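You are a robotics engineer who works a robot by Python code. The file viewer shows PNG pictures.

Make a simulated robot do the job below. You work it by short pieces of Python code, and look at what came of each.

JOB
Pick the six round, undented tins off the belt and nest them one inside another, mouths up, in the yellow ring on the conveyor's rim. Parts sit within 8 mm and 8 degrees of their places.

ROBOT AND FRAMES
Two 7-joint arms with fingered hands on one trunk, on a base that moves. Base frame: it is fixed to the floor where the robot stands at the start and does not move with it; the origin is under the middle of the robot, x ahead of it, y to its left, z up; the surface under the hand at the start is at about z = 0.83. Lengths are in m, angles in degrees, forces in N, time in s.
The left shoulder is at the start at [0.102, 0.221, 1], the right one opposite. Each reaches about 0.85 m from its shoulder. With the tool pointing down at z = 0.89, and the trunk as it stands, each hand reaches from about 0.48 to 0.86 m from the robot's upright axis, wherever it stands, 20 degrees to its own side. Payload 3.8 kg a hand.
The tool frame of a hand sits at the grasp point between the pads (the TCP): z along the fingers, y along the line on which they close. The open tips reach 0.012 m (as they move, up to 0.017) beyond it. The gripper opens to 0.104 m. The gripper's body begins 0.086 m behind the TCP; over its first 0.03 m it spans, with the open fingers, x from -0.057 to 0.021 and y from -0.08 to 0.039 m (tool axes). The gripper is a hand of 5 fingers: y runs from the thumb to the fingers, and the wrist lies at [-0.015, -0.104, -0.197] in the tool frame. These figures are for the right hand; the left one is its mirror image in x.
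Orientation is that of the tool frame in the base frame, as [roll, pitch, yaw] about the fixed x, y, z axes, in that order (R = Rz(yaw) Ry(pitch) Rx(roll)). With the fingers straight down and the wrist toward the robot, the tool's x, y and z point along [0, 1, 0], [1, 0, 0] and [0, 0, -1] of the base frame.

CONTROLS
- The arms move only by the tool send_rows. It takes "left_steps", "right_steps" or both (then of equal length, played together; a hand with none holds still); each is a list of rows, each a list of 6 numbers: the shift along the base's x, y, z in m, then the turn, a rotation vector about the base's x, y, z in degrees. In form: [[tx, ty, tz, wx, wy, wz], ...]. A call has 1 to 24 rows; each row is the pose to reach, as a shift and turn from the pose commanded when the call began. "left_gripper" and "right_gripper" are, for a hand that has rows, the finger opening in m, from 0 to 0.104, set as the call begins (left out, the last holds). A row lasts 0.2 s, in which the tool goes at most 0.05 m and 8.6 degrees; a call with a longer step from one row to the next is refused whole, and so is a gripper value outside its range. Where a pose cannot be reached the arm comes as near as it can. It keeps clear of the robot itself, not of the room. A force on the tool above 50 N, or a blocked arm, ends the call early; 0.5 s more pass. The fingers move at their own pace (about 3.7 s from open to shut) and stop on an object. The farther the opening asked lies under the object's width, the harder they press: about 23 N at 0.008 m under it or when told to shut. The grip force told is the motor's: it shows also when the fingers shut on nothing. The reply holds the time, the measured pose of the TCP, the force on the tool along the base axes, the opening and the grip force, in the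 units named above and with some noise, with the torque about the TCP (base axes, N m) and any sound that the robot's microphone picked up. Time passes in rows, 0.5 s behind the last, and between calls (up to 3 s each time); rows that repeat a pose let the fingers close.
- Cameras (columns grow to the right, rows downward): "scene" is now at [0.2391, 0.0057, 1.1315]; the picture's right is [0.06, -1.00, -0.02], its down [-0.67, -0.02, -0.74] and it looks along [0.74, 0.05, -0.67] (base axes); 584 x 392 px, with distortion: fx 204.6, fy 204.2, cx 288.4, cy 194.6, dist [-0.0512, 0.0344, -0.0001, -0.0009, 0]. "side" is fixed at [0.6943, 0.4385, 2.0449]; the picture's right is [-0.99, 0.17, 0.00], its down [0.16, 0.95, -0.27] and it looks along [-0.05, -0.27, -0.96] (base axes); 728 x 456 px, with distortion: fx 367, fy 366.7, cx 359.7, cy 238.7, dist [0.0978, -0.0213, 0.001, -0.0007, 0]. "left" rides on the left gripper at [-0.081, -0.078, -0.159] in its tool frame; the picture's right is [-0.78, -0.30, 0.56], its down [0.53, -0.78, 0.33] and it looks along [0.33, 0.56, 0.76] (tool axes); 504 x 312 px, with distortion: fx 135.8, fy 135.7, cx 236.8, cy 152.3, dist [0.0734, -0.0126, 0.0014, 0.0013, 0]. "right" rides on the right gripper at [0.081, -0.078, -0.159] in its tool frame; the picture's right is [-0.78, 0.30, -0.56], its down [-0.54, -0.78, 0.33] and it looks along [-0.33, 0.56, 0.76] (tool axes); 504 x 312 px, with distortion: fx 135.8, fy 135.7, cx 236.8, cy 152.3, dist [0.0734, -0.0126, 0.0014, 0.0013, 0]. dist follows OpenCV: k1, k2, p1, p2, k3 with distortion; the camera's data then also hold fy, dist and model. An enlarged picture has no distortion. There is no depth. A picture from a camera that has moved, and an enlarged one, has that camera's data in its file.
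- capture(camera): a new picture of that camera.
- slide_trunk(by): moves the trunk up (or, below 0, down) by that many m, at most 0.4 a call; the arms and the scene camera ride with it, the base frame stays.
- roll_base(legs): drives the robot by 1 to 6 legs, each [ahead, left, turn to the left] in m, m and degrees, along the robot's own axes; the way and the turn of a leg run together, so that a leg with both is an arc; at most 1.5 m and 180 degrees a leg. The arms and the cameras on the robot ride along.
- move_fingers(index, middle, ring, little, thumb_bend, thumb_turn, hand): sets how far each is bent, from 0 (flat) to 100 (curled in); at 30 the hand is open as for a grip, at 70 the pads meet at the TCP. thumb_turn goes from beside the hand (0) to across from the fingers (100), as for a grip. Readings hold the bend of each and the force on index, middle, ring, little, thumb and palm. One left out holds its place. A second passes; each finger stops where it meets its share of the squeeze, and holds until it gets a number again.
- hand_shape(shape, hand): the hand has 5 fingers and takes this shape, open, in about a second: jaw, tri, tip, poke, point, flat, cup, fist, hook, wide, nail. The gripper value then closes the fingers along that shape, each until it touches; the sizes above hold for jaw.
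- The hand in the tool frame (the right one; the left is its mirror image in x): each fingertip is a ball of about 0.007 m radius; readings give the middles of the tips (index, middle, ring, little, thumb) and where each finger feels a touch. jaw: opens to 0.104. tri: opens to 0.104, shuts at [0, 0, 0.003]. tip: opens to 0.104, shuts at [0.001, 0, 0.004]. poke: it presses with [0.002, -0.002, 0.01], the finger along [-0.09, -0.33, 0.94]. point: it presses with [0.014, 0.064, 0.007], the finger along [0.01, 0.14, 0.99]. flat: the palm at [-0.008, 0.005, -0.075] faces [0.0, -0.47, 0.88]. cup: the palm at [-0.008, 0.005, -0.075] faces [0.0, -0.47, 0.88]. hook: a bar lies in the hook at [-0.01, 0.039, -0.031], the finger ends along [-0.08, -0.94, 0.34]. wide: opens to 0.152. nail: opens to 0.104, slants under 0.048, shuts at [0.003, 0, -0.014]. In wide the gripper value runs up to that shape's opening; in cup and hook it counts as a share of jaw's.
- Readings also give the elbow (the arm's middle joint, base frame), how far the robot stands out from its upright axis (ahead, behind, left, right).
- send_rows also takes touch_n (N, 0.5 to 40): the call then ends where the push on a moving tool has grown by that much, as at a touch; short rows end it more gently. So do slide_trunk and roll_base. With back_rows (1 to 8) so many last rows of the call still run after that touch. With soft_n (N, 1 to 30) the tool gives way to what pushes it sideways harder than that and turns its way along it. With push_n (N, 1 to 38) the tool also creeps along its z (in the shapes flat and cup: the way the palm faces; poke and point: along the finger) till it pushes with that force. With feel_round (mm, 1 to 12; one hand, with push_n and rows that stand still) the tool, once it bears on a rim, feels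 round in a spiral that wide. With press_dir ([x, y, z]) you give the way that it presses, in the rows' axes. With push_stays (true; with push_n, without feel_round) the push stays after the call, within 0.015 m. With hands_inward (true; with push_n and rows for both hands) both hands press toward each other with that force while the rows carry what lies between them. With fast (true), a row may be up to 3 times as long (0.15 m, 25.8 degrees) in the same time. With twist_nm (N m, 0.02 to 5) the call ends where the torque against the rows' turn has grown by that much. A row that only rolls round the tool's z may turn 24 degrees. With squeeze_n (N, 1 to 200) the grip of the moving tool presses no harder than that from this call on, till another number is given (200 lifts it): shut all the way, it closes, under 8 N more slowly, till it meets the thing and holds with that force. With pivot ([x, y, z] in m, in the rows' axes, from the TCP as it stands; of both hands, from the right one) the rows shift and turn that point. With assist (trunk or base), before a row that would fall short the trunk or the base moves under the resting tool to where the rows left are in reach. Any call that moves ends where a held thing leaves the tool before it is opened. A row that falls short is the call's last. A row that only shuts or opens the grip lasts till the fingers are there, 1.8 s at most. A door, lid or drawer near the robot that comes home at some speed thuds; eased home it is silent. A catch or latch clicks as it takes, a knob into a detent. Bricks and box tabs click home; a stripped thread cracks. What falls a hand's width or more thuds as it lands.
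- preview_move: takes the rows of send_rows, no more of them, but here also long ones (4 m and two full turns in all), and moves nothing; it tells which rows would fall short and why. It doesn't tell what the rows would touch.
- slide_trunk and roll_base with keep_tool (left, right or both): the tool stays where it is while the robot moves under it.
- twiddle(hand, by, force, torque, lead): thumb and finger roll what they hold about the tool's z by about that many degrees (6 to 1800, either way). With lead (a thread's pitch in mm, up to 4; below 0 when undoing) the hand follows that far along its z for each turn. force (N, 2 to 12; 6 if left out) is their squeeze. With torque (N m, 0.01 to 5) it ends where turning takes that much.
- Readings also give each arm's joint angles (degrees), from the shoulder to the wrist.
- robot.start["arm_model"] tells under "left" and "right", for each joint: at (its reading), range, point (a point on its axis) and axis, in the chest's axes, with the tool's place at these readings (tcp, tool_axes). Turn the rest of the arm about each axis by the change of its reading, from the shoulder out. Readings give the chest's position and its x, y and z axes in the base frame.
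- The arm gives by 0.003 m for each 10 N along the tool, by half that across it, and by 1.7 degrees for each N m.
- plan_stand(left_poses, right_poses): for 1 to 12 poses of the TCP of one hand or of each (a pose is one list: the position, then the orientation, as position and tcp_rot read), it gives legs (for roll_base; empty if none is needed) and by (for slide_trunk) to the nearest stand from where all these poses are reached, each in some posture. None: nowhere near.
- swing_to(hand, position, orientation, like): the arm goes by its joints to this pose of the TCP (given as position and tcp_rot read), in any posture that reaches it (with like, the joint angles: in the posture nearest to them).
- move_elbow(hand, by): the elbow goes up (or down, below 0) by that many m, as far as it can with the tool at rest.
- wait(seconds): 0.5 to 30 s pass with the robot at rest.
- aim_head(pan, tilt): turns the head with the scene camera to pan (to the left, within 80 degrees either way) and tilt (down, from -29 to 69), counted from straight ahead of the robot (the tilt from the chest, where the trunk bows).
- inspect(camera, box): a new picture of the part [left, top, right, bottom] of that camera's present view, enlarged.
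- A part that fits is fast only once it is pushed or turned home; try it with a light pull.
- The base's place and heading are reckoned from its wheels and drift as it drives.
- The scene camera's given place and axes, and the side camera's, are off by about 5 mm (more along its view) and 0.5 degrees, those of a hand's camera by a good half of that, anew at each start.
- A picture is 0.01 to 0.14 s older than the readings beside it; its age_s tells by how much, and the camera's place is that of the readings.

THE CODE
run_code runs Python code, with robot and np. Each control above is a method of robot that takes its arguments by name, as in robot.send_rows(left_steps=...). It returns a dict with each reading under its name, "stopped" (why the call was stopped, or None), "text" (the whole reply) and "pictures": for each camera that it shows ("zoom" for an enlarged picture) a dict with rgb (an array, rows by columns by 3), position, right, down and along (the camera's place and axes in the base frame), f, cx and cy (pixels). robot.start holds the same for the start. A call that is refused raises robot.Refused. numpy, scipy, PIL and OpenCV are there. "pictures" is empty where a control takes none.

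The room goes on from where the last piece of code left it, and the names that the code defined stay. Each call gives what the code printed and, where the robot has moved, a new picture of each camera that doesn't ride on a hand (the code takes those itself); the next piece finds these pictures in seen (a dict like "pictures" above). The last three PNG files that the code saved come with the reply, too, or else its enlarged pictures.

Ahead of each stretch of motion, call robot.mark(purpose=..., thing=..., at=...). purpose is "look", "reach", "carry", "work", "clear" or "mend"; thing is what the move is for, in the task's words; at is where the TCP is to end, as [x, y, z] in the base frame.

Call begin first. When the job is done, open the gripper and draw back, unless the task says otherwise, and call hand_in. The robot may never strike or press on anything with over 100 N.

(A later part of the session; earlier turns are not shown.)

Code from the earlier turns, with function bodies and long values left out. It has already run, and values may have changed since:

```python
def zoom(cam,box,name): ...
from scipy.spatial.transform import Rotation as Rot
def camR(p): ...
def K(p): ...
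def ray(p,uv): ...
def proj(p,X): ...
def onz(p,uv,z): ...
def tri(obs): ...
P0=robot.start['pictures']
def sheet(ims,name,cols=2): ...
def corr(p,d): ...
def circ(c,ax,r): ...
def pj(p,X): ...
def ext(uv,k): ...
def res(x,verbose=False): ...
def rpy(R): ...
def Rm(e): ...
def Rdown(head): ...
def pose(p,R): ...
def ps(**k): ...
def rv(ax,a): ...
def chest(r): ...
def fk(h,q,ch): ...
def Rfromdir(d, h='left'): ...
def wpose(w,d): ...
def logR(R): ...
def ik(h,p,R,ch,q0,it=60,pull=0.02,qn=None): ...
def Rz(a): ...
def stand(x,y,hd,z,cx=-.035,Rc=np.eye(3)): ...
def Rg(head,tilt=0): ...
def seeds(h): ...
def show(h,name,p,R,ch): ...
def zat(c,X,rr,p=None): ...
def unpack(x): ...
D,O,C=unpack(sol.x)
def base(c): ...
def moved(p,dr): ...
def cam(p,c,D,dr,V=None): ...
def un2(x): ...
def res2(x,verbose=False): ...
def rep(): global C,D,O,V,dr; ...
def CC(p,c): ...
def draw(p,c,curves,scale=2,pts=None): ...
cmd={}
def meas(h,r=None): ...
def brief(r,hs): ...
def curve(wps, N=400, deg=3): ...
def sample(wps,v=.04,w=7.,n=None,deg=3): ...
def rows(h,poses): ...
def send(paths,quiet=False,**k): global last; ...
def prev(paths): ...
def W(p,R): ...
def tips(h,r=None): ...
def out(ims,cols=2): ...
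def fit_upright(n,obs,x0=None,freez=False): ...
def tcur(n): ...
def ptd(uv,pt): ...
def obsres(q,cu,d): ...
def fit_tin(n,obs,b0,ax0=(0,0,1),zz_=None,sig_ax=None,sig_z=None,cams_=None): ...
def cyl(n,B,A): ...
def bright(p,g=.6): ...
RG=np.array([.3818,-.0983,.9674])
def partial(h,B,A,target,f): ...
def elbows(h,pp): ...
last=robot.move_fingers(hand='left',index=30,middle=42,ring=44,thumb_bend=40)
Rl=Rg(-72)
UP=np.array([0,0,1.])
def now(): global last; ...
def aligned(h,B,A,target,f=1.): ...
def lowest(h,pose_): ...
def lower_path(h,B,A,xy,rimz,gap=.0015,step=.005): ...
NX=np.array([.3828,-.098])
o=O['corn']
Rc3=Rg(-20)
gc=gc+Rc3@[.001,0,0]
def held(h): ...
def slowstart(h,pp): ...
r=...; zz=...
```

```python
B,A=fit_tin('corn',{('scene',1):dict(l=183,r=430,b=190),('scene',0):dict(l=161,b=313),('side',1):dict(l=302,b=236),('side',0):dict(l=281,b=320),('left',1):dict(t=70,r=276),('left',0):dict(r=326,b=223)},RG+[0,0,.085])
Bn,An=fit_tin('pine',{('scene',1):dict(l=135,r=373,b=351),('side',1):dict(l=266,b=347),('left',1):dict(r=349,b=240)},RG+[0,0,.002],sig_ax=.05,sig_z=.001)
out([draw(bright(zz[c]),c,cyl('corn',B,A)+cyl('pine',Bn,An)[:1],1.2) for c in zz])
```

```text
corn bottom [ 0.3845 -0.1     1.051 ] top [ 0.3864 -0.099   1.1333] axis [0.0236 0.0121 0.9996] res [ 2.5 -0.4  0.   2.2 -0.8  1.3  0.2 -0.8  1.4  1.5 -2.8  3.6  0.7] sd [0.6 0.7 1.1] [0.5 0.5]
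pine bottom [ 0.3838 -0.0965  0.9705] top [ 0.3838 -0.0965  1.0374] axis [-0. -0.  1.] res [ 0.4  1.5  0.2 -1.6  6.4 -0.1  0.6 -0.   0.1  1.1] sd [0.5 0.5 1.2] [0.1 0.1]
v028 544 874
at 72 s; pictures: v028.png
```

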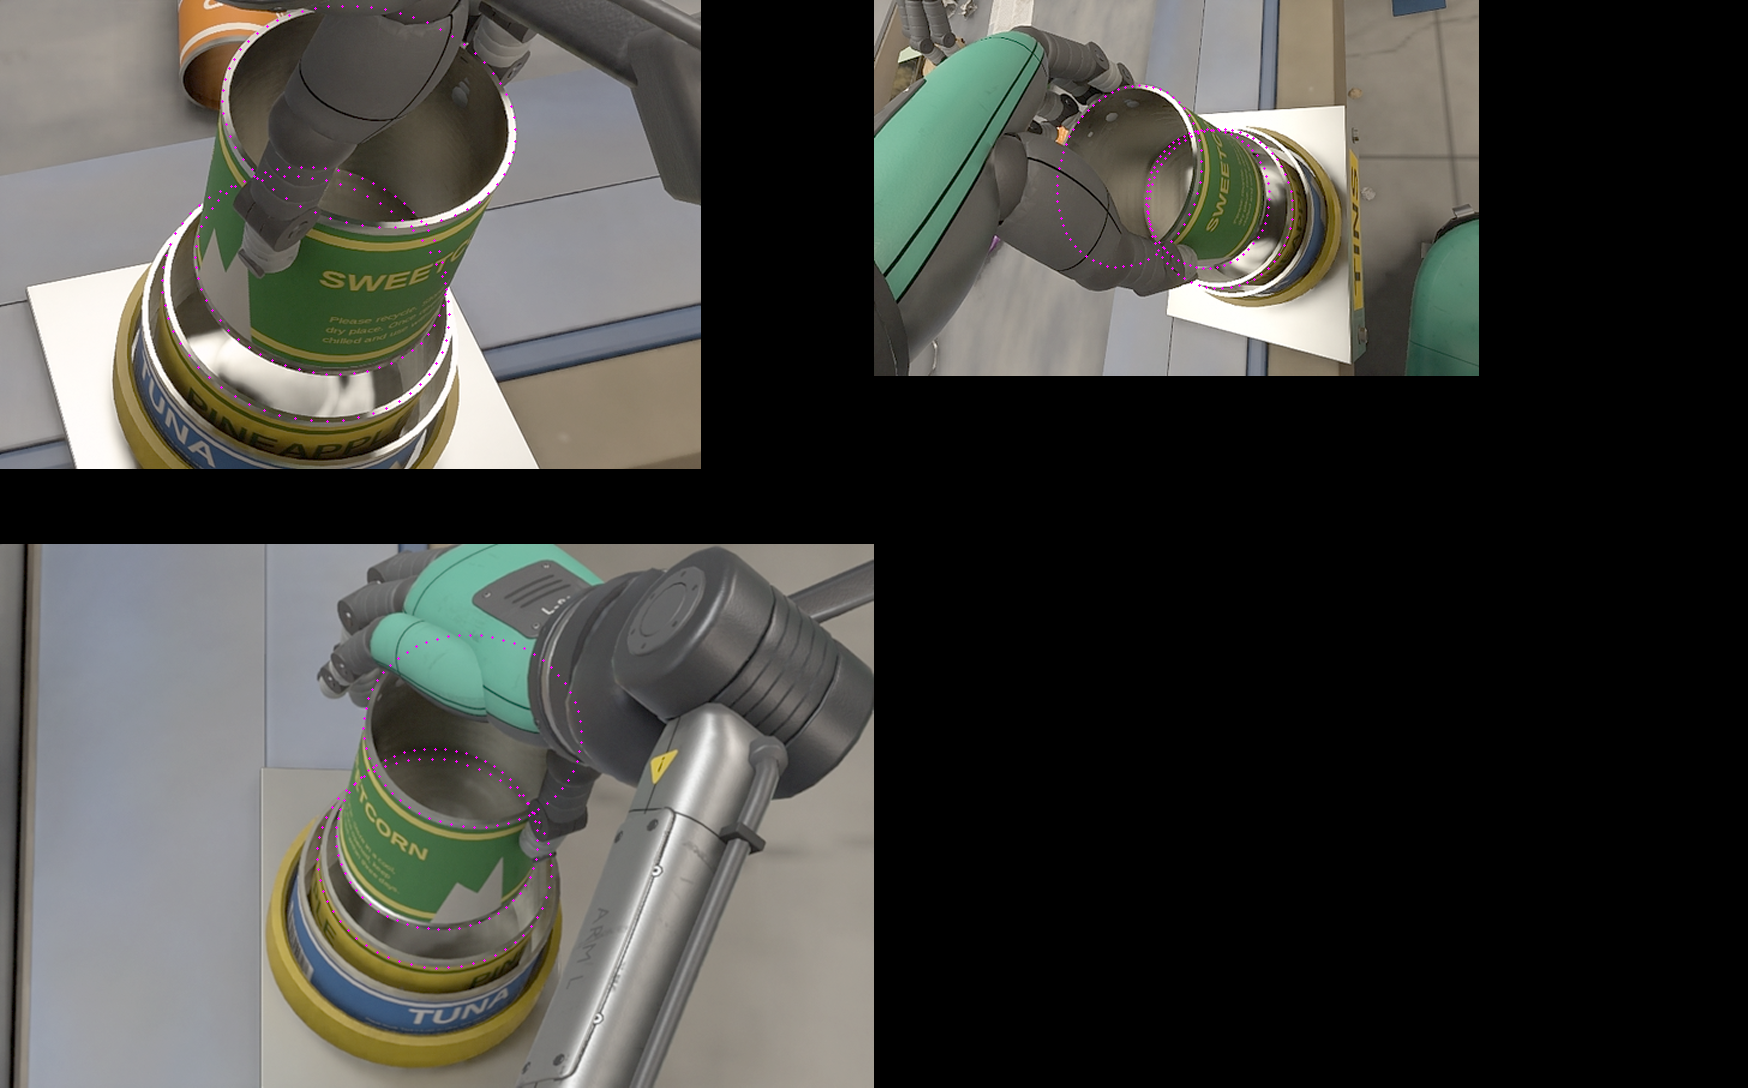

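```python
now();pp=lower_path('left',B,A,np.array([.3825,-.0975]),1.037)
r=send({'left':pp},touch_n=4)
zi={c:zat(c,RG+[0,0,.06],.08) for c in('scene','side')}
out([draw(bright(zi[c]),c,[],1) for c in zi])
if not r['stopped'] and np.linalg.norm(r['left_wrist_force'])<2.5:
    o=O['tom'];R4=Rg(15);g4=o['b']+[0,0,o['h']-.012]+R4@[-.0055,0,0]
    robot.mark(purpose='clear',thing='third tin (sweetcorn)',at=(cmd['left'][0]+[0,0,.05]).tolist())
    r=send({'left':[cmd['left']]},left_gripper=.1,quiet=True);print(r['left_finger forces'],r['left_fingertips'])
    if max(r['left_finger forces'])<.6:
        robot.mark(purpose='reach',thing='fourth tin (tomato)',at=g4.tolist())
        p,R=cmd['left']
        wp=[cmd['left'],W(p+[0,0,.07],R),W([.50,.08,1.13],Rg(-52)),W(g4+[-.07,-.08,.16],Rg(8)),W(g4+[0,0,.09],R4),W(g4+[0,0,.038],R4)]
        pp=sample(wp,v=.045);print(len(pp));prev({'left':pp+[W(g4,R4)]})
        r=send({'left':pp})
        zz={c:zat(c,g4,.08) for c in('scene','left')}
        zr={c:zat(c,RG+[0,0,.05],.08) for c in('scene','side')}
        out([draw(zz[c],c,tcur('tom'),1,pts=tips('left')) for c in zz]+[draw(bright(zr[c]),c,cyl('corn',np.r_[NX,.972],UP)[:1],1) for c in zr])
```

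```text
down 0.06816572911629609 bottom ends 0.982816967998547
left off target mm [ 1.6 -1.1 -0.7] deg [-0.04 -0.01  0.1 ]
t 75.0 stopped None
  left_position [0.3766, -0.0986, 1.0506]
  left_tcp_rot [-179.8, -1.5, 18.1]
  left_wrist_force [-0.5, 0.0, -0.2]
  left_torque [0.01, -0.01, -0.03]
  left_grip_width 0.0803
  left_gripper_force 16.0
  left_shape wide
  left_bend [39.0, 38.0, 42.0, 43.0, 41.0, 99.0]
  left_finger forces [7.3, 5.2, 1.7, 0.0, 14.3, 0.0]
  left_fingertips [[-0.0063, 0.047, 0.0049], [0.0105, 0.0485, 0.0044], [0.0289, 0.044, -0.0004], [0.0428, 0.0455, -0.0137], [0.0009, -0.0441, 0.0026]]
  left_touch [[-0.0043, 0.0424, 0.005], [0.0114, 0.0427, 0.0043], [0.0261, 0.039, 0.0006], None, [-0.0011, -0.039, 0.0025]]
  left_joint angles [83.7, 16.6, -94.8, 120.4, 48.6, -67.8, 59.3]
  left_elbow [0.5155, 0.2905, 1.267]
  left joints allow a turn about the tool's z of [210.0, -120.0]
v029 453 728
left off target mm [ 1.7 -1.1 -0.2] deg [-0.04 -0.01  0.1 ]
[0.0, 0.0, 0.0, 0.0, 0.0, 0.0] [[-0.0064, 0.0555, 0.0037], [0.0111, 0.0572, 0.0039], [0.0284, 0.0585, 0.0002], [0.0432, 0.0565, -0.018], [0.0003, -0.0571, 0.0024]]
22
every row is in reach
left fingertips at the last pose, as now bent (base frame): [[0.921, 0.558, 0.913], [0.917, 0.575, 0.913], [0.914, 0.592, 0.917], [0.908, 0.606, 0.935], [0.81, 0.535, 0.915]]
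left off target mm [-0.4  2.5 -1.1] deg [ 0.07  0.12 -0.2 ]
t 81.3 stopped None
  left_position [0.8639, 0.5519, 0.9538]
  left_tcp_rot [-179.9, -0.1, 104.8]
  left_wrist_force [0.3, 0.0, 0.2]
  left_torque [0.0, -0.01, 0.04]
  left_grip_width 0.1001
  left_gripper_force 0.0
  left_shape wide
  left_bend [32.0, 32.0, 31.0, 32.0, 31.0, 97.0]
  left_finger forces [0.1, 0.1, 0.0, 0.1, 0.1, 0.0]
  left_fingertips [[-0.0066, 0.0556, 0.0043], [0.0111, 0.0572, 0.0039], [0.0284, 0.0585, 0.0002], [0.0432, 0.0565, -0.018], [-0.0001, -0.0579, 0.0015]]
  left_joint angles [72.1, 65.0, -91.9, 48.5, 78.8, -36.2, 28.9]
  left_elbow [0.4487, 0.5265, 1.2581]
  left joints allow a turn about the tool's z of [10.0, -50.0]
v030 453 728
at 81 s; pictures: scene, side, v029.png, v030.png
```

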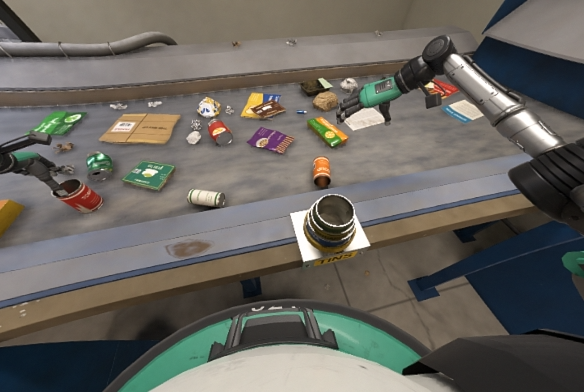

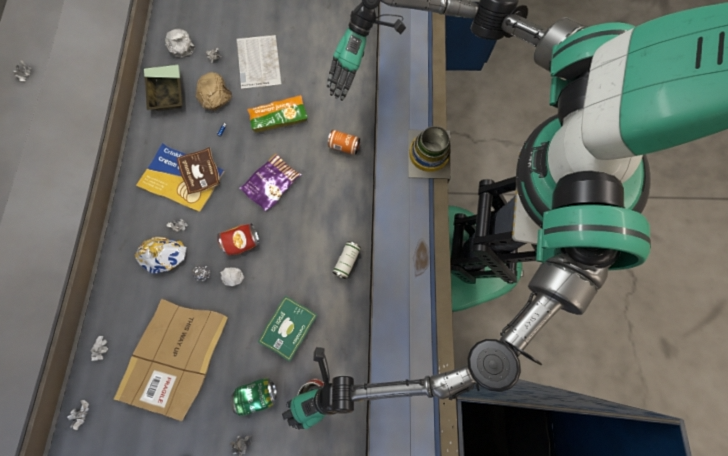

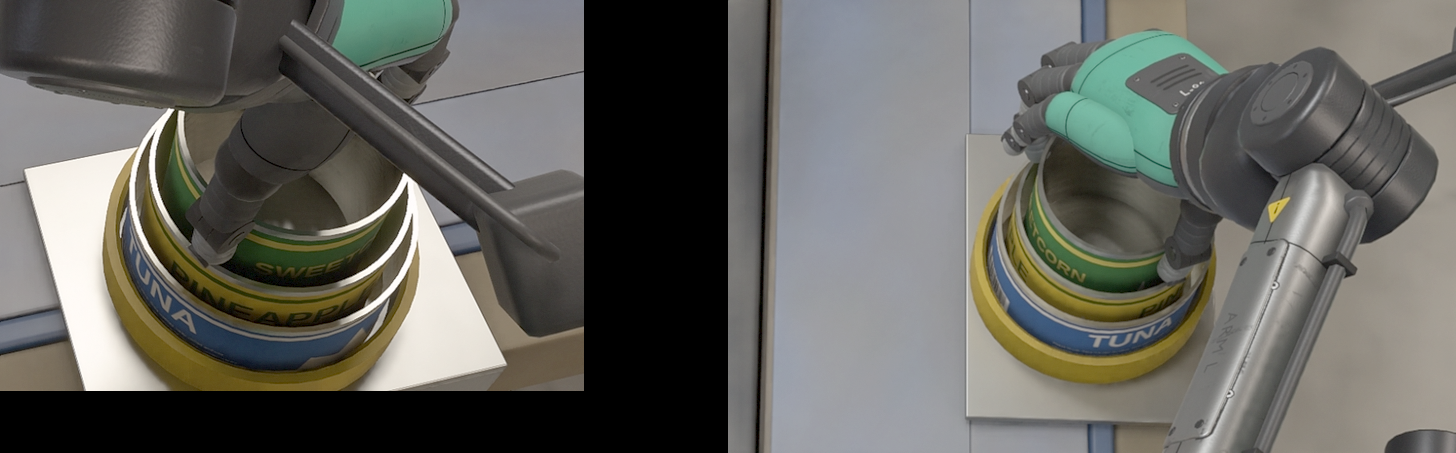

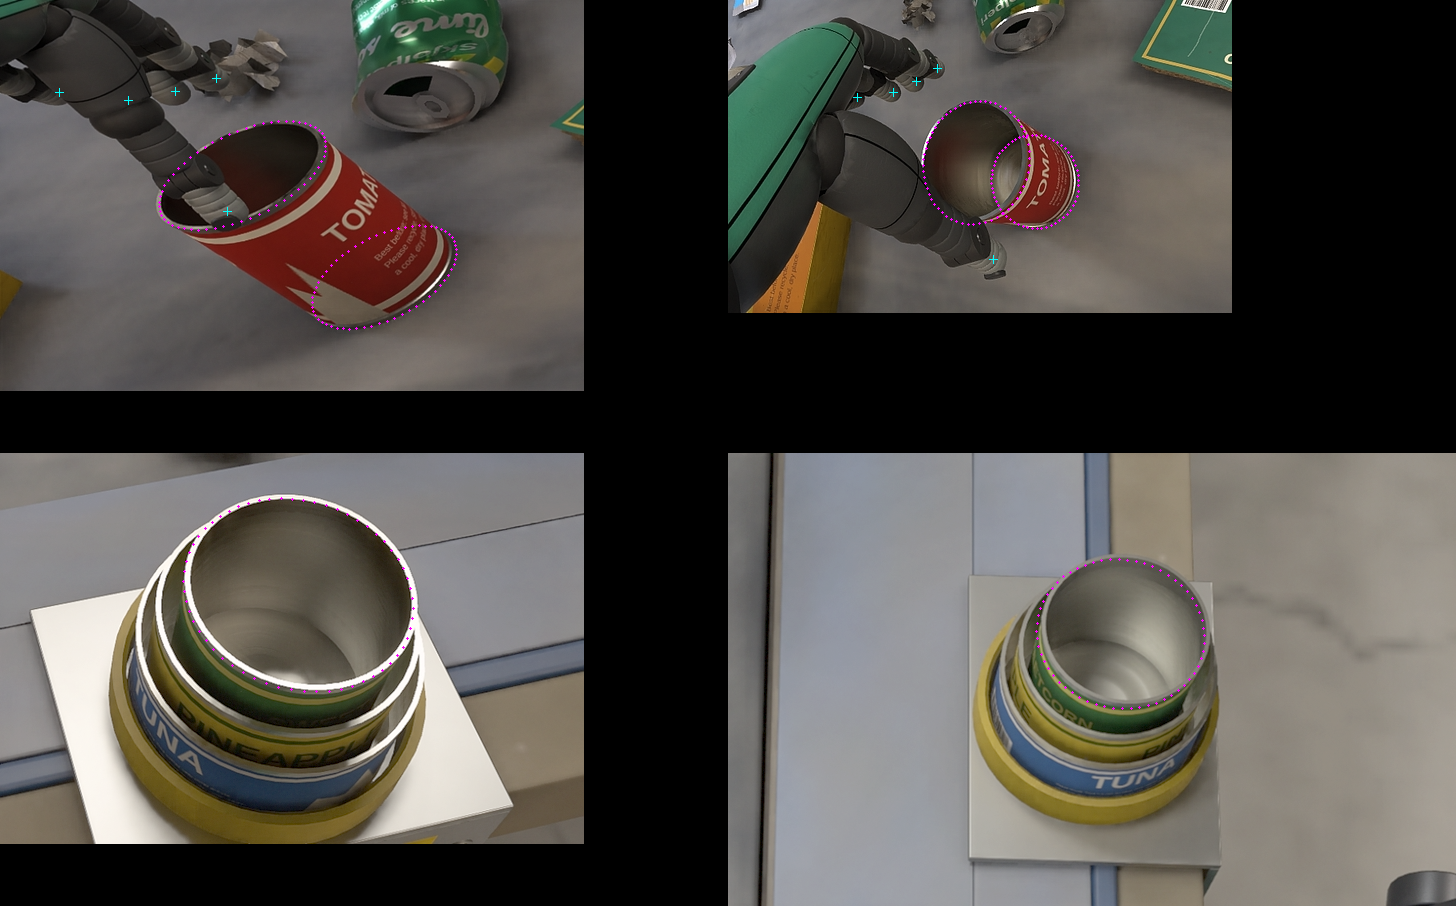

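```python
Bn,An=fit_tin('corn',{('scene',1):dict(l=183,r=418,t=41,b=238),('side',1):dict(l=311,r=483,t=100,b=254)},RG+[0,0,.005],zz_=zr,sig_ax=.05,sig_z=.003)
r=send({'left':sample([cmd['left'],W(g4,R4)],v=.02)},left_gripper=.09)
zz={c:zat(c,g4,.08) for c in('scene','left')}
out([draw(zz[c],c,tcur('tom'),1,pts=tips('left')) for c in zz])
```

```text
corn bottom [ 0.3813 -0.0966  0.9773] top [ 0.3813 -0.0966  1.0596] axis [-0.      0.0001  1.    ] res [ 1.3 -1.4  0.6 -1.2  3.  -0.4  2.8 -1.3  0.1 -0.1  1.6] sd [0.4 0.6 0.8] [0.1 0.1]
left off target mm [-0.2 -1.3 -1.2] deg [ 0.07  0.12 -0.2 ]
t 82.7 stopped None
  left_position [0.8641, 0.5481, 0.9157]
  left_tcp_rot [-179.9, -0.1, 104.8]
  left_wrist_force [-0.2, 0.5, 0.0]
  left_torque [0.0, -0.04, -0.03]
  left_grip_width 0.0861
  left_gripper_force 3.4
  left_shape wide
  left_bend [38.0, 39.0, 38.0, 37.0, 38.0, 99.0]
  left_finger forces [1.6, 0.0, 0.0, 0.1, 1.8, 0.1]
  left_fingertips [[-0.0061, 0.0473, 0.0067], [0.0109, 0.0486, 0.0043], [0.0285, 0.0502, -0.0003], [0.042, 0.0491, -0.0158], [0.0, -0.0379, 0.0047]]
  left_touch [[-0.0062, 0.0398, -0.012], None, None, None, [0.001, -0.0307, 0.0044]]
  left_joint angles [67.2, 60.3, -90.8, 41.6, 81.7, -32.0, 26.3]
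  left_elbow [0.4581, 0.5098, 1.2386]
  left joints allow a turn about the tool's z of [0.0, -40.0]
v031 391 584
at 83 s; pictures: scene, side, v031.png
```

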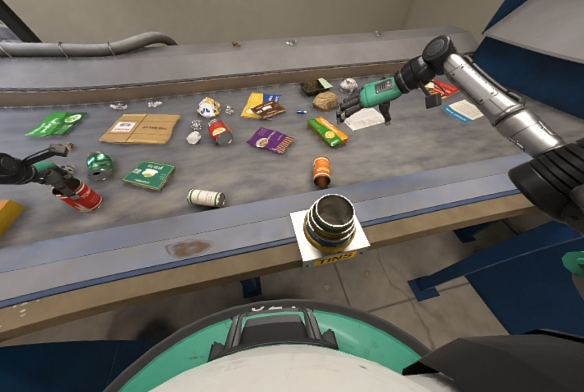

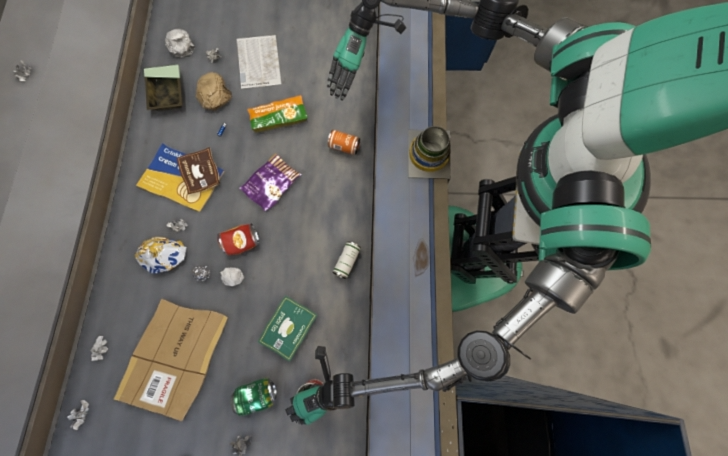

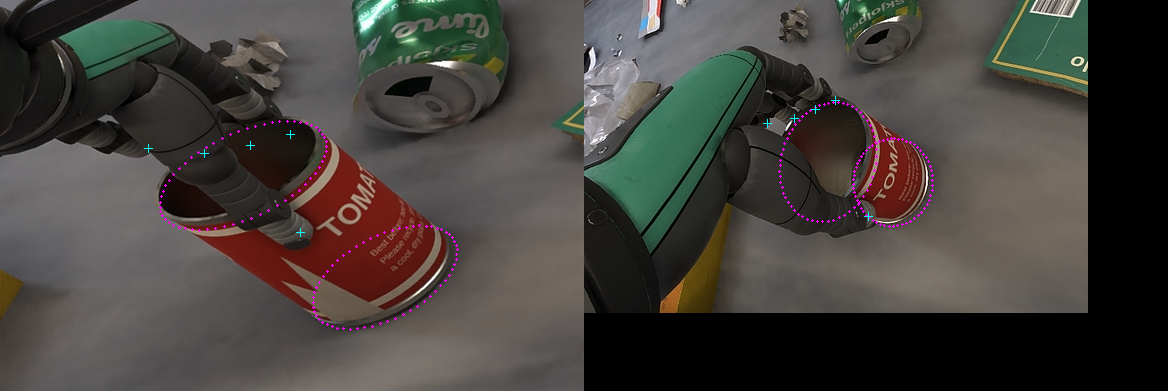

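```python
r=send({'left':[cmd['left']]},left_gripper=.055,squeeze_n=16)
zz={c:zat(c,g4-[0,0,.02],.08) for c in('scene','left')}
out([draw(zz[c],c,tcur('tom'),1,pts=tips('left')) for c in zz])
def carry_tom():
    global zz
    hov=np.r_[NX,1.059+.014+.085]-Rl@[.005,.003,0]
    robot.mark(purpose='carry',thing='fourth tin (tomato)',at=[hov[0],hov[1],1.072])
    wp=[cmd['left'],W(g4+[-.003,0,.09],R4),W([.79,.48,1.16],Rg(5)),W([.50,.06,1.21],Rg(-52)),W(hov+[0,0,.04],Rl),W(hov,Rl)]
    pp=slowstart('left',sample(wp,n=23));print(len(pp));prev({'left':pp})
    r=send({'left':pp})
    zz={c:zat(c,RG+[0,0,.14],.09) for c in('scene','left','side')}
    out([draw(bright(zz[c]),c,[],1) for c in zz])
if held('left'): carry_tom()
```

```text
left off target mm [ 2.1 -1.7 -1.9] deg [ 0.07  0.12 -0.2 ]
t 83.2 stopped stopped in row 1 (left hand): the held thing left the tool; the commanded pose is now the measured one
  left_position [0.8664, 0.5477, 0.915]
  left_tcp_rot [-179.9, -0.1, 104.8]
  left_wrist_force [-0.1, -1.0, 0.7]
  left_mean force [-0.09, 0.08, 0.23]
  left_torque [-0.02, -0.01, -0.02]
  left_grip_width 0.0798
  left_gripper_force 8.2
  left_shape wide
  left_bend [40.0, 40.0, 42.0, 45.0, 40.0, 99.0]
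  left_finger forces [0.0, 0.1, 0.1, 0.0, 0.2, 0.0]
  left_fingertips [[-0.0062, 0.0462, 0.006], [0.011, 0.0459, 0.0032], [0.0282, 0.045, -0.0001], [0.0436, 0.0435, -0.0124], [0.0005, -0.0395, 0.0039]]
  left_joint angles [67.2, 60.2, -90.8, 41.6, 81.7, -32.0, 26.3]
  left_elbow [0.4572, 0.5074, 1.2374]
  left joints allow a turn about the tool's z of [0.0, -50.0]
!! stopped in row 1 (left hand): the held thing left the tool; the commanded pose is now the measured one
v032 391 584
at 83 s; pictures: scene, side, v032.png
```

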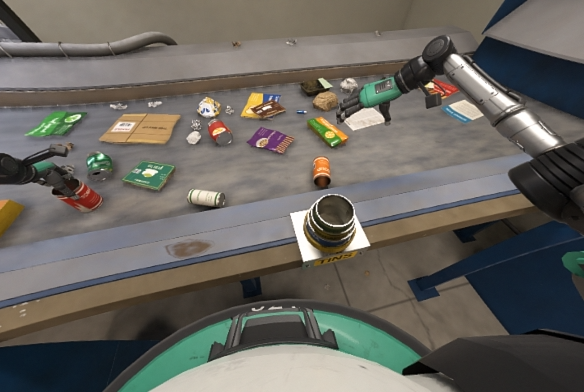

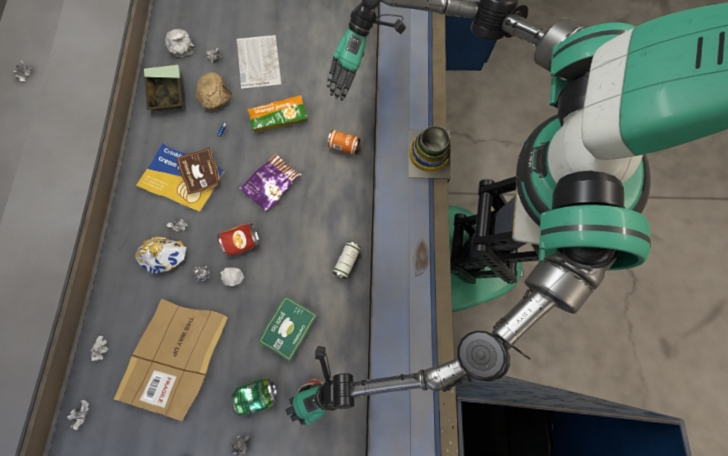

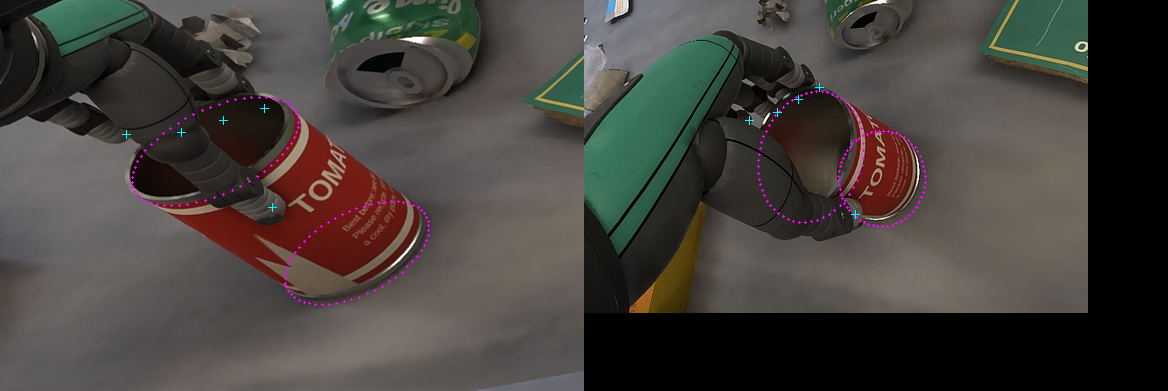

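```python
now();brief(last,['left'])
zz={c:zat(c,g4-[0,0,.02],.08) for c in('scene','left')}
out([draw(zz[c],c,[],1.4,pts=tips('left')) for c in zz])
```

```text
t 83.2 stopped stopped in row 1 (left hand): the held thing left the tool; the commanded pose is now the measured one
  left_position [0.8664, 0.5477, 0.915]
  left_tcp_rot [-179.9, -0.1, 104.8]
  left_wrist_force [-0.1, -1.0, 0.7]
  left_mean force [-0.09, 0.08, 0.23]
  left_torque [-0.02, -0.01, -0.02]
  left_grip_width 0.0798
  left_gripper_force 8.2
  left_shape wide
  left_bend [40.0, 40.0, 42.0, 45.0, 40.0, 99.0]
  left_finger forces [0.0, 0.1, 0.1, 0.0, 0.2, 0.0]
  left_fingertips [[-0.0062, 0.0462, 0.006], [0.011, 0.0459, 0.0032], [0.0282, 0.045, -0.0001], [0.0436, 0.0435, -0.0124], [0.0005, -0.0395, 0.0039]]
  left_joint angles [67.2, 60.2, -90.8, 41.6, 81.7, -32.0, 26.3]
  left_elbow [0.4572, 0.5074, 1.2374]
  left joints allow a turn about the tool's z of [0.0, -50.0]
v033 547 818
at 83 s; pictures: v033.png
```

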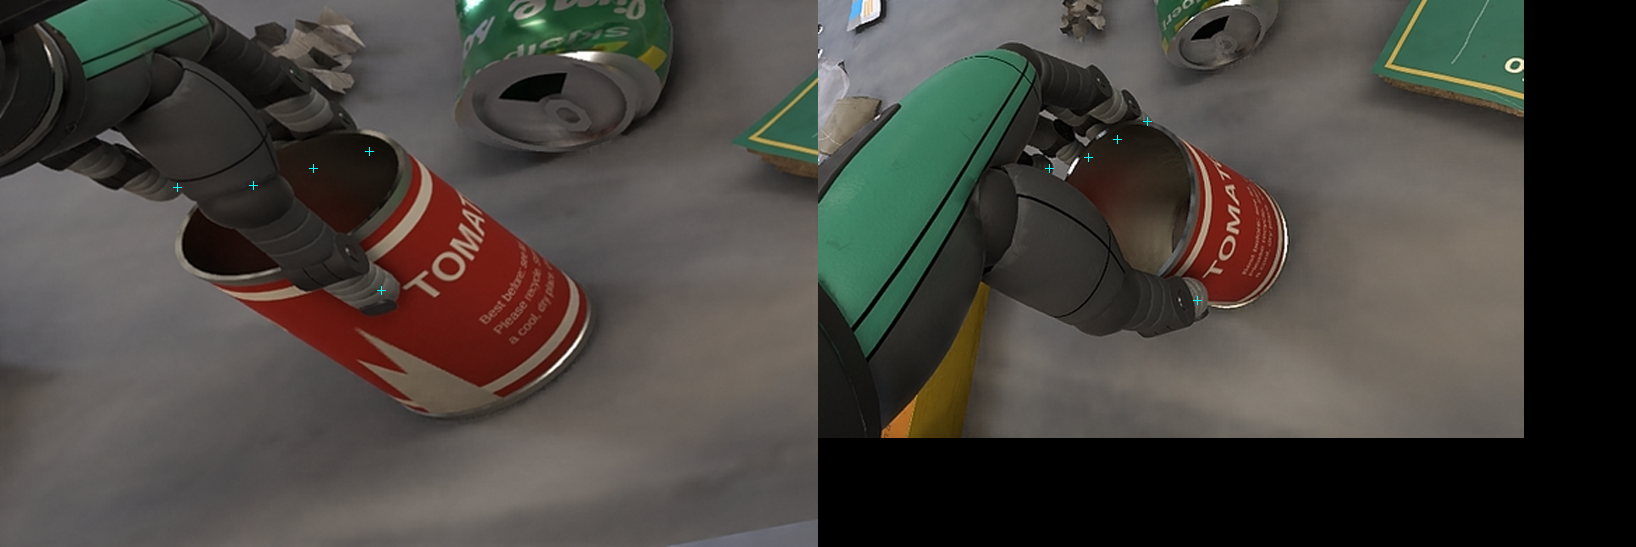

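```python
xy=fit_upright('tom',[(zz['scene'],'scene',1,dict(l=125,t=92)),(zz['scene'],'scene',0,dict(r=425,b=299)),(zz['left'],'left',0,dict(r=337,b=221))])
p,R=meas('left');c=(np.r_[xy,p[2]]-p)@R;print('centre in tool',c)
g4=np.r_[xy,.916]-R4@[.0062,.002,0];print(g4-p)
r=send({'left':[W(g4,R4)]*4},left_gripper=.052,squeeze_n=16)
zz={c:zat(c,g4-[0,0,.02],.08) for c in('scene','left')}
out([draw(zz[c],c,[],1,pts=tips('left')) for c in zz])
if held('left'): carry_tom()
```

```text
tom [0.8678 0.5576] [ 2.   0.8 -1.1  1.  -1.3 -0.9]
centre in tool [0.0092 0.0039 0.    ]
[0.001  0.0034 0.001 ]
left off target mm [-1.6  2.1  1.1] deg [ 0.07  0.12 -0.2 ]
t 84.5 stopped None
  left_position [0.8658, 0.5532, 0.9171]
  left_tcp_rot [-179.9, -0.1, 104.8]
  left_wrist_force [0.4, -0.1, 0.4]
  left_mean force [-0.1, -0.26, -0.14]
  left_torque [-0.03, -0.02, 0.0]
  left_grip_width 0.067
  left_gripper_force 15.7
  left_shape wide
  left_bend [40.0, 41.0, 44.0, 45.0, 49.0, 99.0]
  left_finger forces [5.5, 7.1, 0.0, 0.0, 12.8, 0.0]
  left_fingertips [[-0.0062, 0.0462, 0.006], [0.0122, 0.0449, 0.0045], [0.028, 0.0409, 0.0004], [0.0425, 0.0416, -0.0115], [-0.0005, -0.0341, 0.0029]]
  left_touch [[-0.005, 0.0403, 0.0051], [0.0109, 0.0415, 0.0039], None, None, [0.0006, -0.0295, 0.003]]
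  left_joint angles [67.0, 59.9, -90.2, 40.4, 82.8, -32.1, 24.7]
  left_elbow [0.4598, 0.5071, 1.2349]
  left joints allow a turn about the tool's z of [0.0, -40.0]
v034 391 584
24
every row is in reach
left fingertips at the last pose, as now bent (base frame): [[0.384, -0.141, 1.154], [0.401, -0.134, 1.155], [0.415, -0.126, 1.159], [0.429, -0.122, 1.171], [0.364, -0.062, 1.156]]
left off target mm [-1.5  3.1  2.6] deg [-0.25  0.13 -0.1 ]
t 89.8 stopped None
  left_position [0.3756, -0.0936, 1.1606]
  left_tcp_rot [179.8, 0.2, 17.9]
  left_wrist_force [0.7, 0.0, -0.8]
  left_torque [0.0, 0.02, -0.02]
  left_grip_width 0.0678
  left_gripper_force 16.4
  left_shape wide
  left_bend [40.0, 41.0, 44.0, 45.0, 49.0, 99.0]
  left_finger forces [6.3, 7.4, 0.0, 0.0, 12.8, 0.0]
  left_fingertips [[-0.0062, 0.0462, 0.006], [0.0111, 0.0455, 0.0043], [0.028, 0.0409, 0.0004], [0.0425, 0.0416, -0.0115], [-0.0005, -0.0341, 0.0029]]
  left_touch [[-0.0049, 0.0415, 0.0051], [0.0094, 0.041, 0.0045], None, None, [-0.0002, -0.0293, 0.0034]]
  left_joint angles [94.6, 18.3, -84.1, 121.7, 66.5, -71.7, 56.0]
  left_elbow [0.5151, 0.2947, 1.3276]
  left joints allow a turn about the tool's z of [200.0, -140.0]
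v035 453 728
at 90 s; pictures: scene, side, v034.png, v035.png
```

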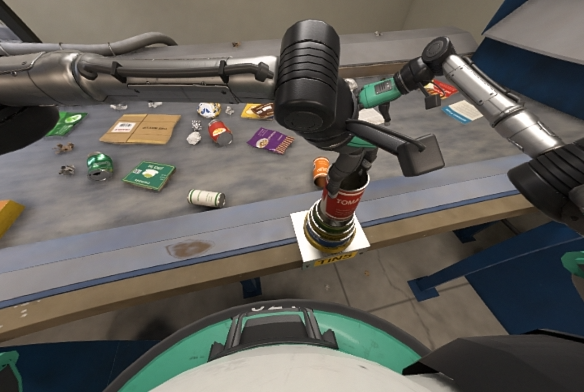

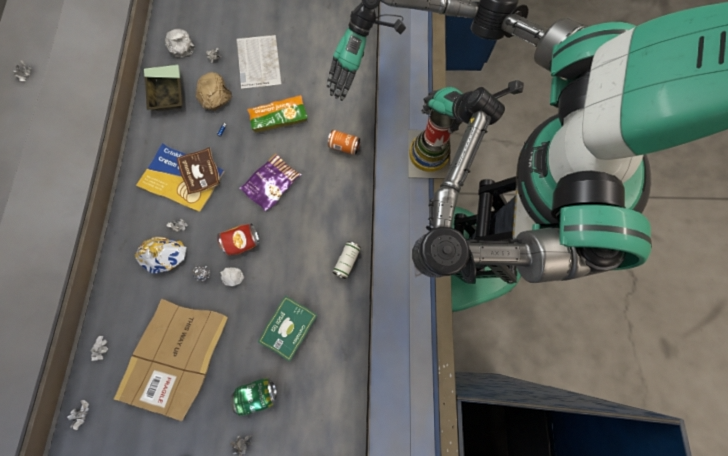

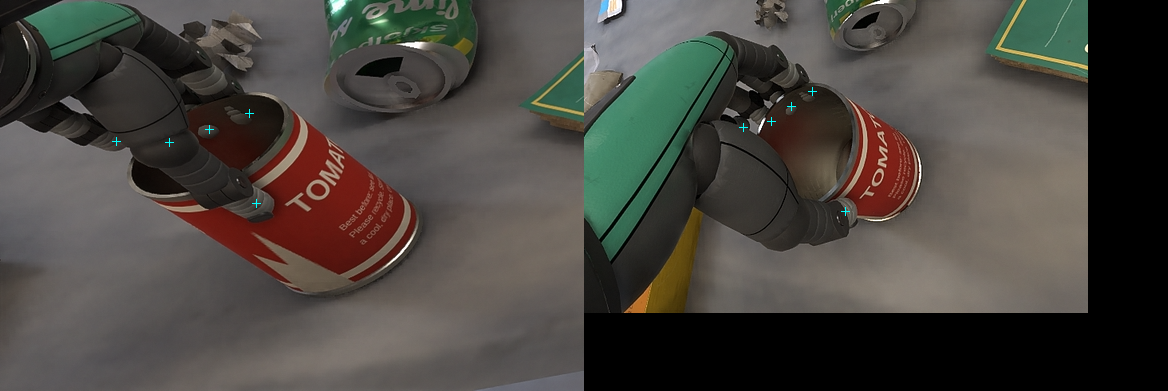

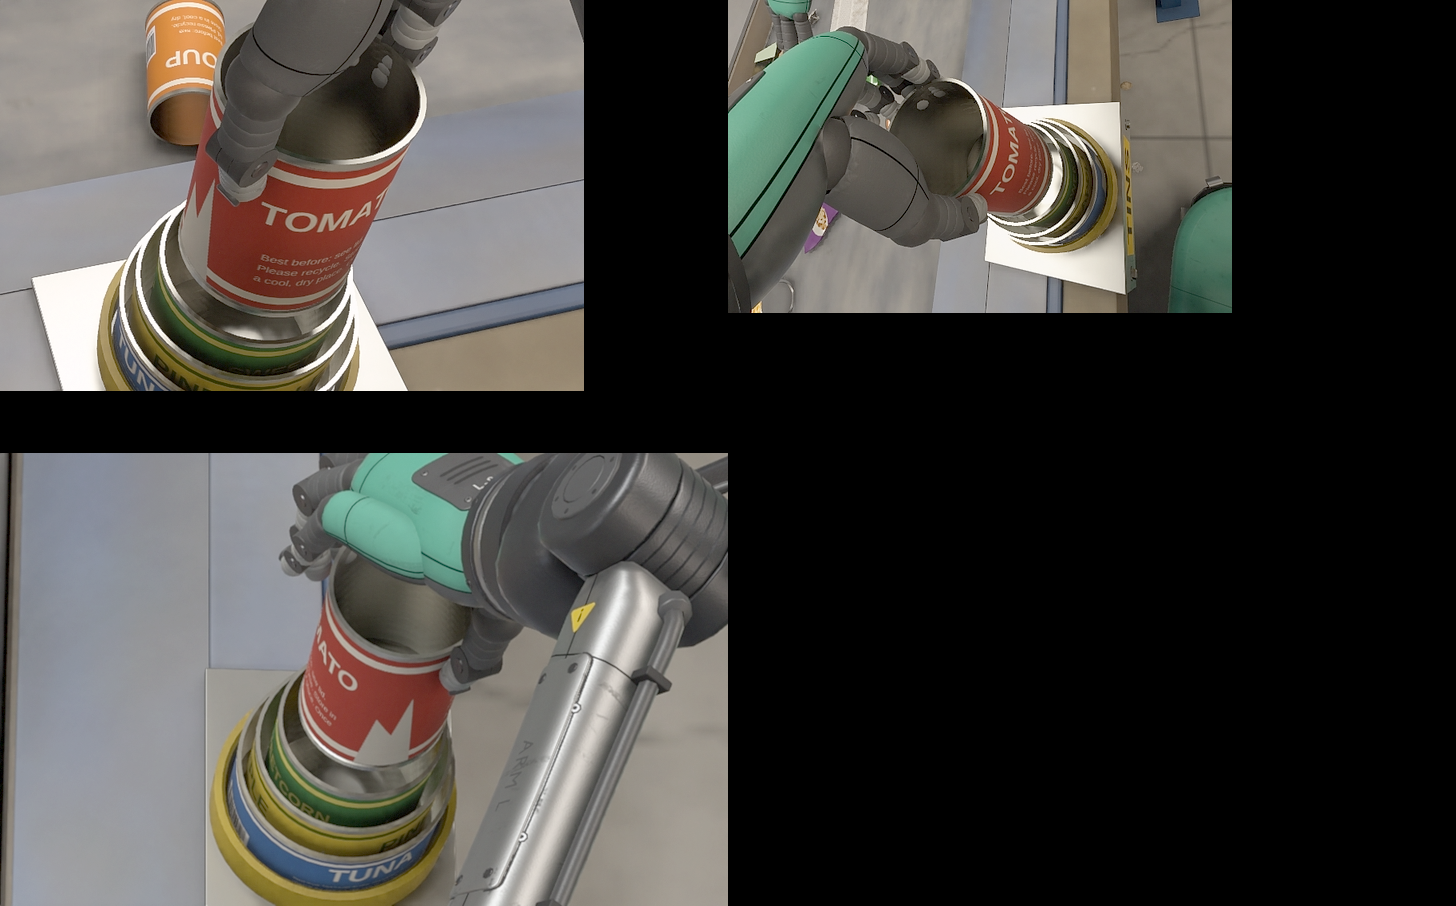

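```python
CT={}
for h in('left','right'):
    p,R=meas(h,robot.start);CT[h]=(R.T@(P0[h]['position']-p),R.T@camR(P0[h]).T)
def tool_from(h,pic):
    R=camR(pic).T@CT[h][1].T;return pic['position']-R@CT[h][0],R
print(tool_from('left',zz['left'])[0],meas('left')[0],cmd['left'][0])
B,A=fit_tin('tom',{('scene',1):dict(l=213,r=427,b=166),('scene',0):dict(l=178,b=317),('side',1):dict(l=327,b=209),('side',0):dict(l=297,b=315),('left',1):dict(t=78,r=261),('left',0):dict(r=326,b=216)},RG+[0,0,.105])
Bn,An=fit_tin('corn',{('scene',1):dict(l=157,b=344),('side',1):dict(l=274,b=350),('left',1):dict(r=337,b=224)},RG+[0,0,.008],sig_ax=.05,sig_z=.002)
out([draw(bright(zz[c]),c,cyl('tom',B,A)+cyl('corn',Bn,An)[:1],1.3) for c in zz])
```

```text
[ 0.3778 -0.0937  1.1594] [ 0.3756 -0.0936  1.1606] [ 0.3771 -0.0967  1.158 ]
tom bottom [ 0.38   -0.0977  1.0756] top [ 0.3821 -0.0976  1.1721] axis [0.0224 0.0006 0.9997] res [ 0.5 -1.3 -1.   2.2 -1.9  0.4 -0.2 -0.2  3.   0.2  2.9  1.9  0.2] sd [0.5 0.6 0.8] [0.4 0.4]
corn bottom [ 0.3835 -0.097   0.9742] top [ 0.3835 -0.097   1.0565] axis [-0.  0.  1.] res [ 0.2 -0.3 -0.5 -0.4  1.9  2.2  0.  -0.  -0.6] sd [0.4 0.5 1. ] [0.1 0. ]
v036 589 946
at 90 s; pictures: v036.png
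```

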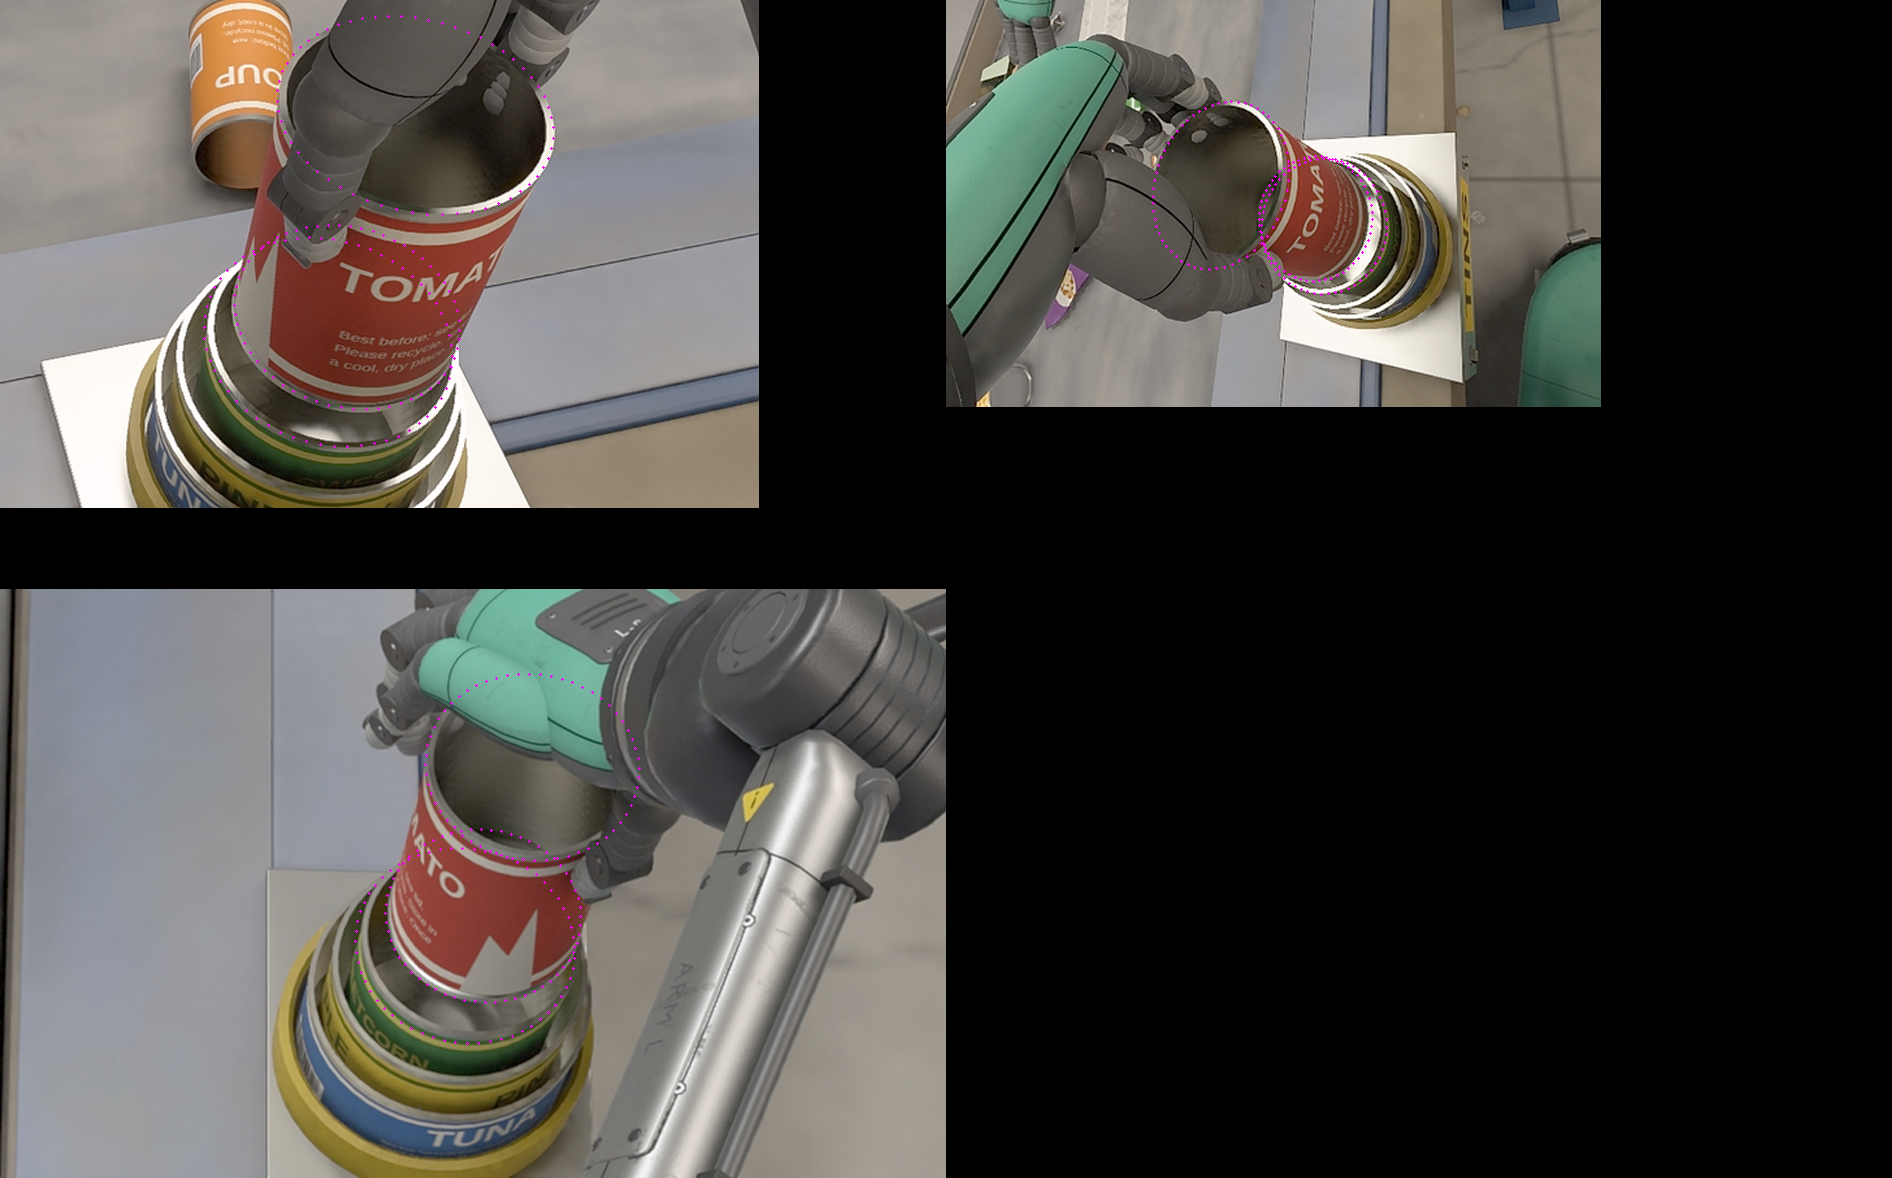

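```python
def inhand(h,B,A,pic=None):
    p,R=meas(h)
    if pic is not None: p=(p+tool_from(h,pic)[0])/2
    return R.T@(B-p),R.T@A
def tin_now(h,ih): p,R=meas(h);return p+R@ih[0],R@ih[1]
def upright_R(R,ih):
    A=R@ih[1];w=np.cross(A,UP);return Rot.from_rotvec(w/max(np.linalg.norm(w),1e-9)*np.arctan2(np.linalg.norm(w),A[2])).as_matrix()@R
def interp(a,b,n):
    w=logR(b[1]@a[1].T);return [W(a[0]+(b[0]-a[0])*f,Rot.from_rotvec(w*f).as_matrix()@a[1]) for f in (np.arange(n)+1)/n]
ih=inhand('left',B,A,zz['left']);print(ih)
txy=np.array([.383,-.097]);rimz=1.057
Ru=upright_R(cmd['left'][1],ih)
st1=W(np.r_[txy-[.0008,-.0002],rimz+.0035]-Ru@ih[0],Ru)
r=send({'left':interp(cmd['left'],st1,3)},touch_n=4,quiet=True)
Bq,Aq=tin_now('left',ih);print(Bq,Aq)
def go_in(h,ih,txy,rimz,gap=.0015,zend=None):
    Bq,Aq=tin_now(h,ih);d=np.r_[txy-Bq[:2],0];p,R=cmd[h]
    dz=lowest(h,meas(h))-rimz-gap if zend is None else Bq[2]-zend
    n=min(23,int(np.ceil(dz/.005)));print('shift',d,'down',dz,'bottom ends',Bq[2]-dz)
    return [W(p+d*.8-[0,0,.0015],R)]+[W(p+d*.8-[0,0,dz*(k+1)/n],R) for k in range(n)]
if np.linalg.norm(Bq[:2]-txy)<.003 and not r['stopped']:
    r=send({'left':go_in('left',ih,txy,rimz)},touch_n=4);print(tin_now('left',ih))
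zi={c:zat(c,RG+[0,0,.08],.085) for c in('scene','side','left')}
out([draw(bright(zi[c]),c,[],1) for c in zi])
```

```text
(array([0.0022, 0.0045, 0.0844]), array([ 0.018 ,  0.0098, -0.9998]))
left off target mm [-0.6  0.7  1.4] deg [-0.17  0.08 -0.01]
[ 0.3814 -0.0963  1.0619] [0.0014 0.003  1.    ]
shift [ 0.0016 -0.0007  0.    ] down 0.07466815837139512 bottom ends 0.9872182223596242
left off target mm [-1.4  1.5  0.4] deg [-0.17  0.08 -0.11]
t 94.6 stopped None
  left_position [0.3769, -0.0919, 1.0706]
  left_tcp_rot [179.3, -0.9, 17.9]
  left_wrist_force [0.8, -0.2, -0.9]
  left_torque [0.02, -0.02, -0.01]
  left_grip_width 0.0659
  left_gripper_force 15.7
  left_shape wide
  left_bend [40.0, 41.0, 44.0, 45.0, 49.0, 100.0]
  left_finger forces [5.7, 7.2, 0.1, 0.0, 12.8, 0.0]
  left_fingertips [[-0.0058, 0.0461, 0.0042], [0.0111, 0.0455, 0.0043], [0.028, 0.0409, 0.0004], [0.0425, 0.0416, -0.0115], [-0.0005, -0.0341, 0.0029]]
  left_touch [[-0.0049, 0.0406, 0.0045], [0.0107, 0.0405, 0.0039], None, None, [0.0, -0.0299, 0.0034]]
  left_joint angles [87.7, 18.3, -94.6, 122.6, 51.7, -66.5, 60.2]
  left_elbow [0.5185, 0.2963, 1.2891]
  left joints allow a turn about the tool's z of [210.0, -120.0]
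(array([ 0.3819, -0.0961,  0.9863]), array([0.0014, 0.003 , 1.    ]))
v037 453 728
at 95 s; pictures: scene, side, v037.png
```

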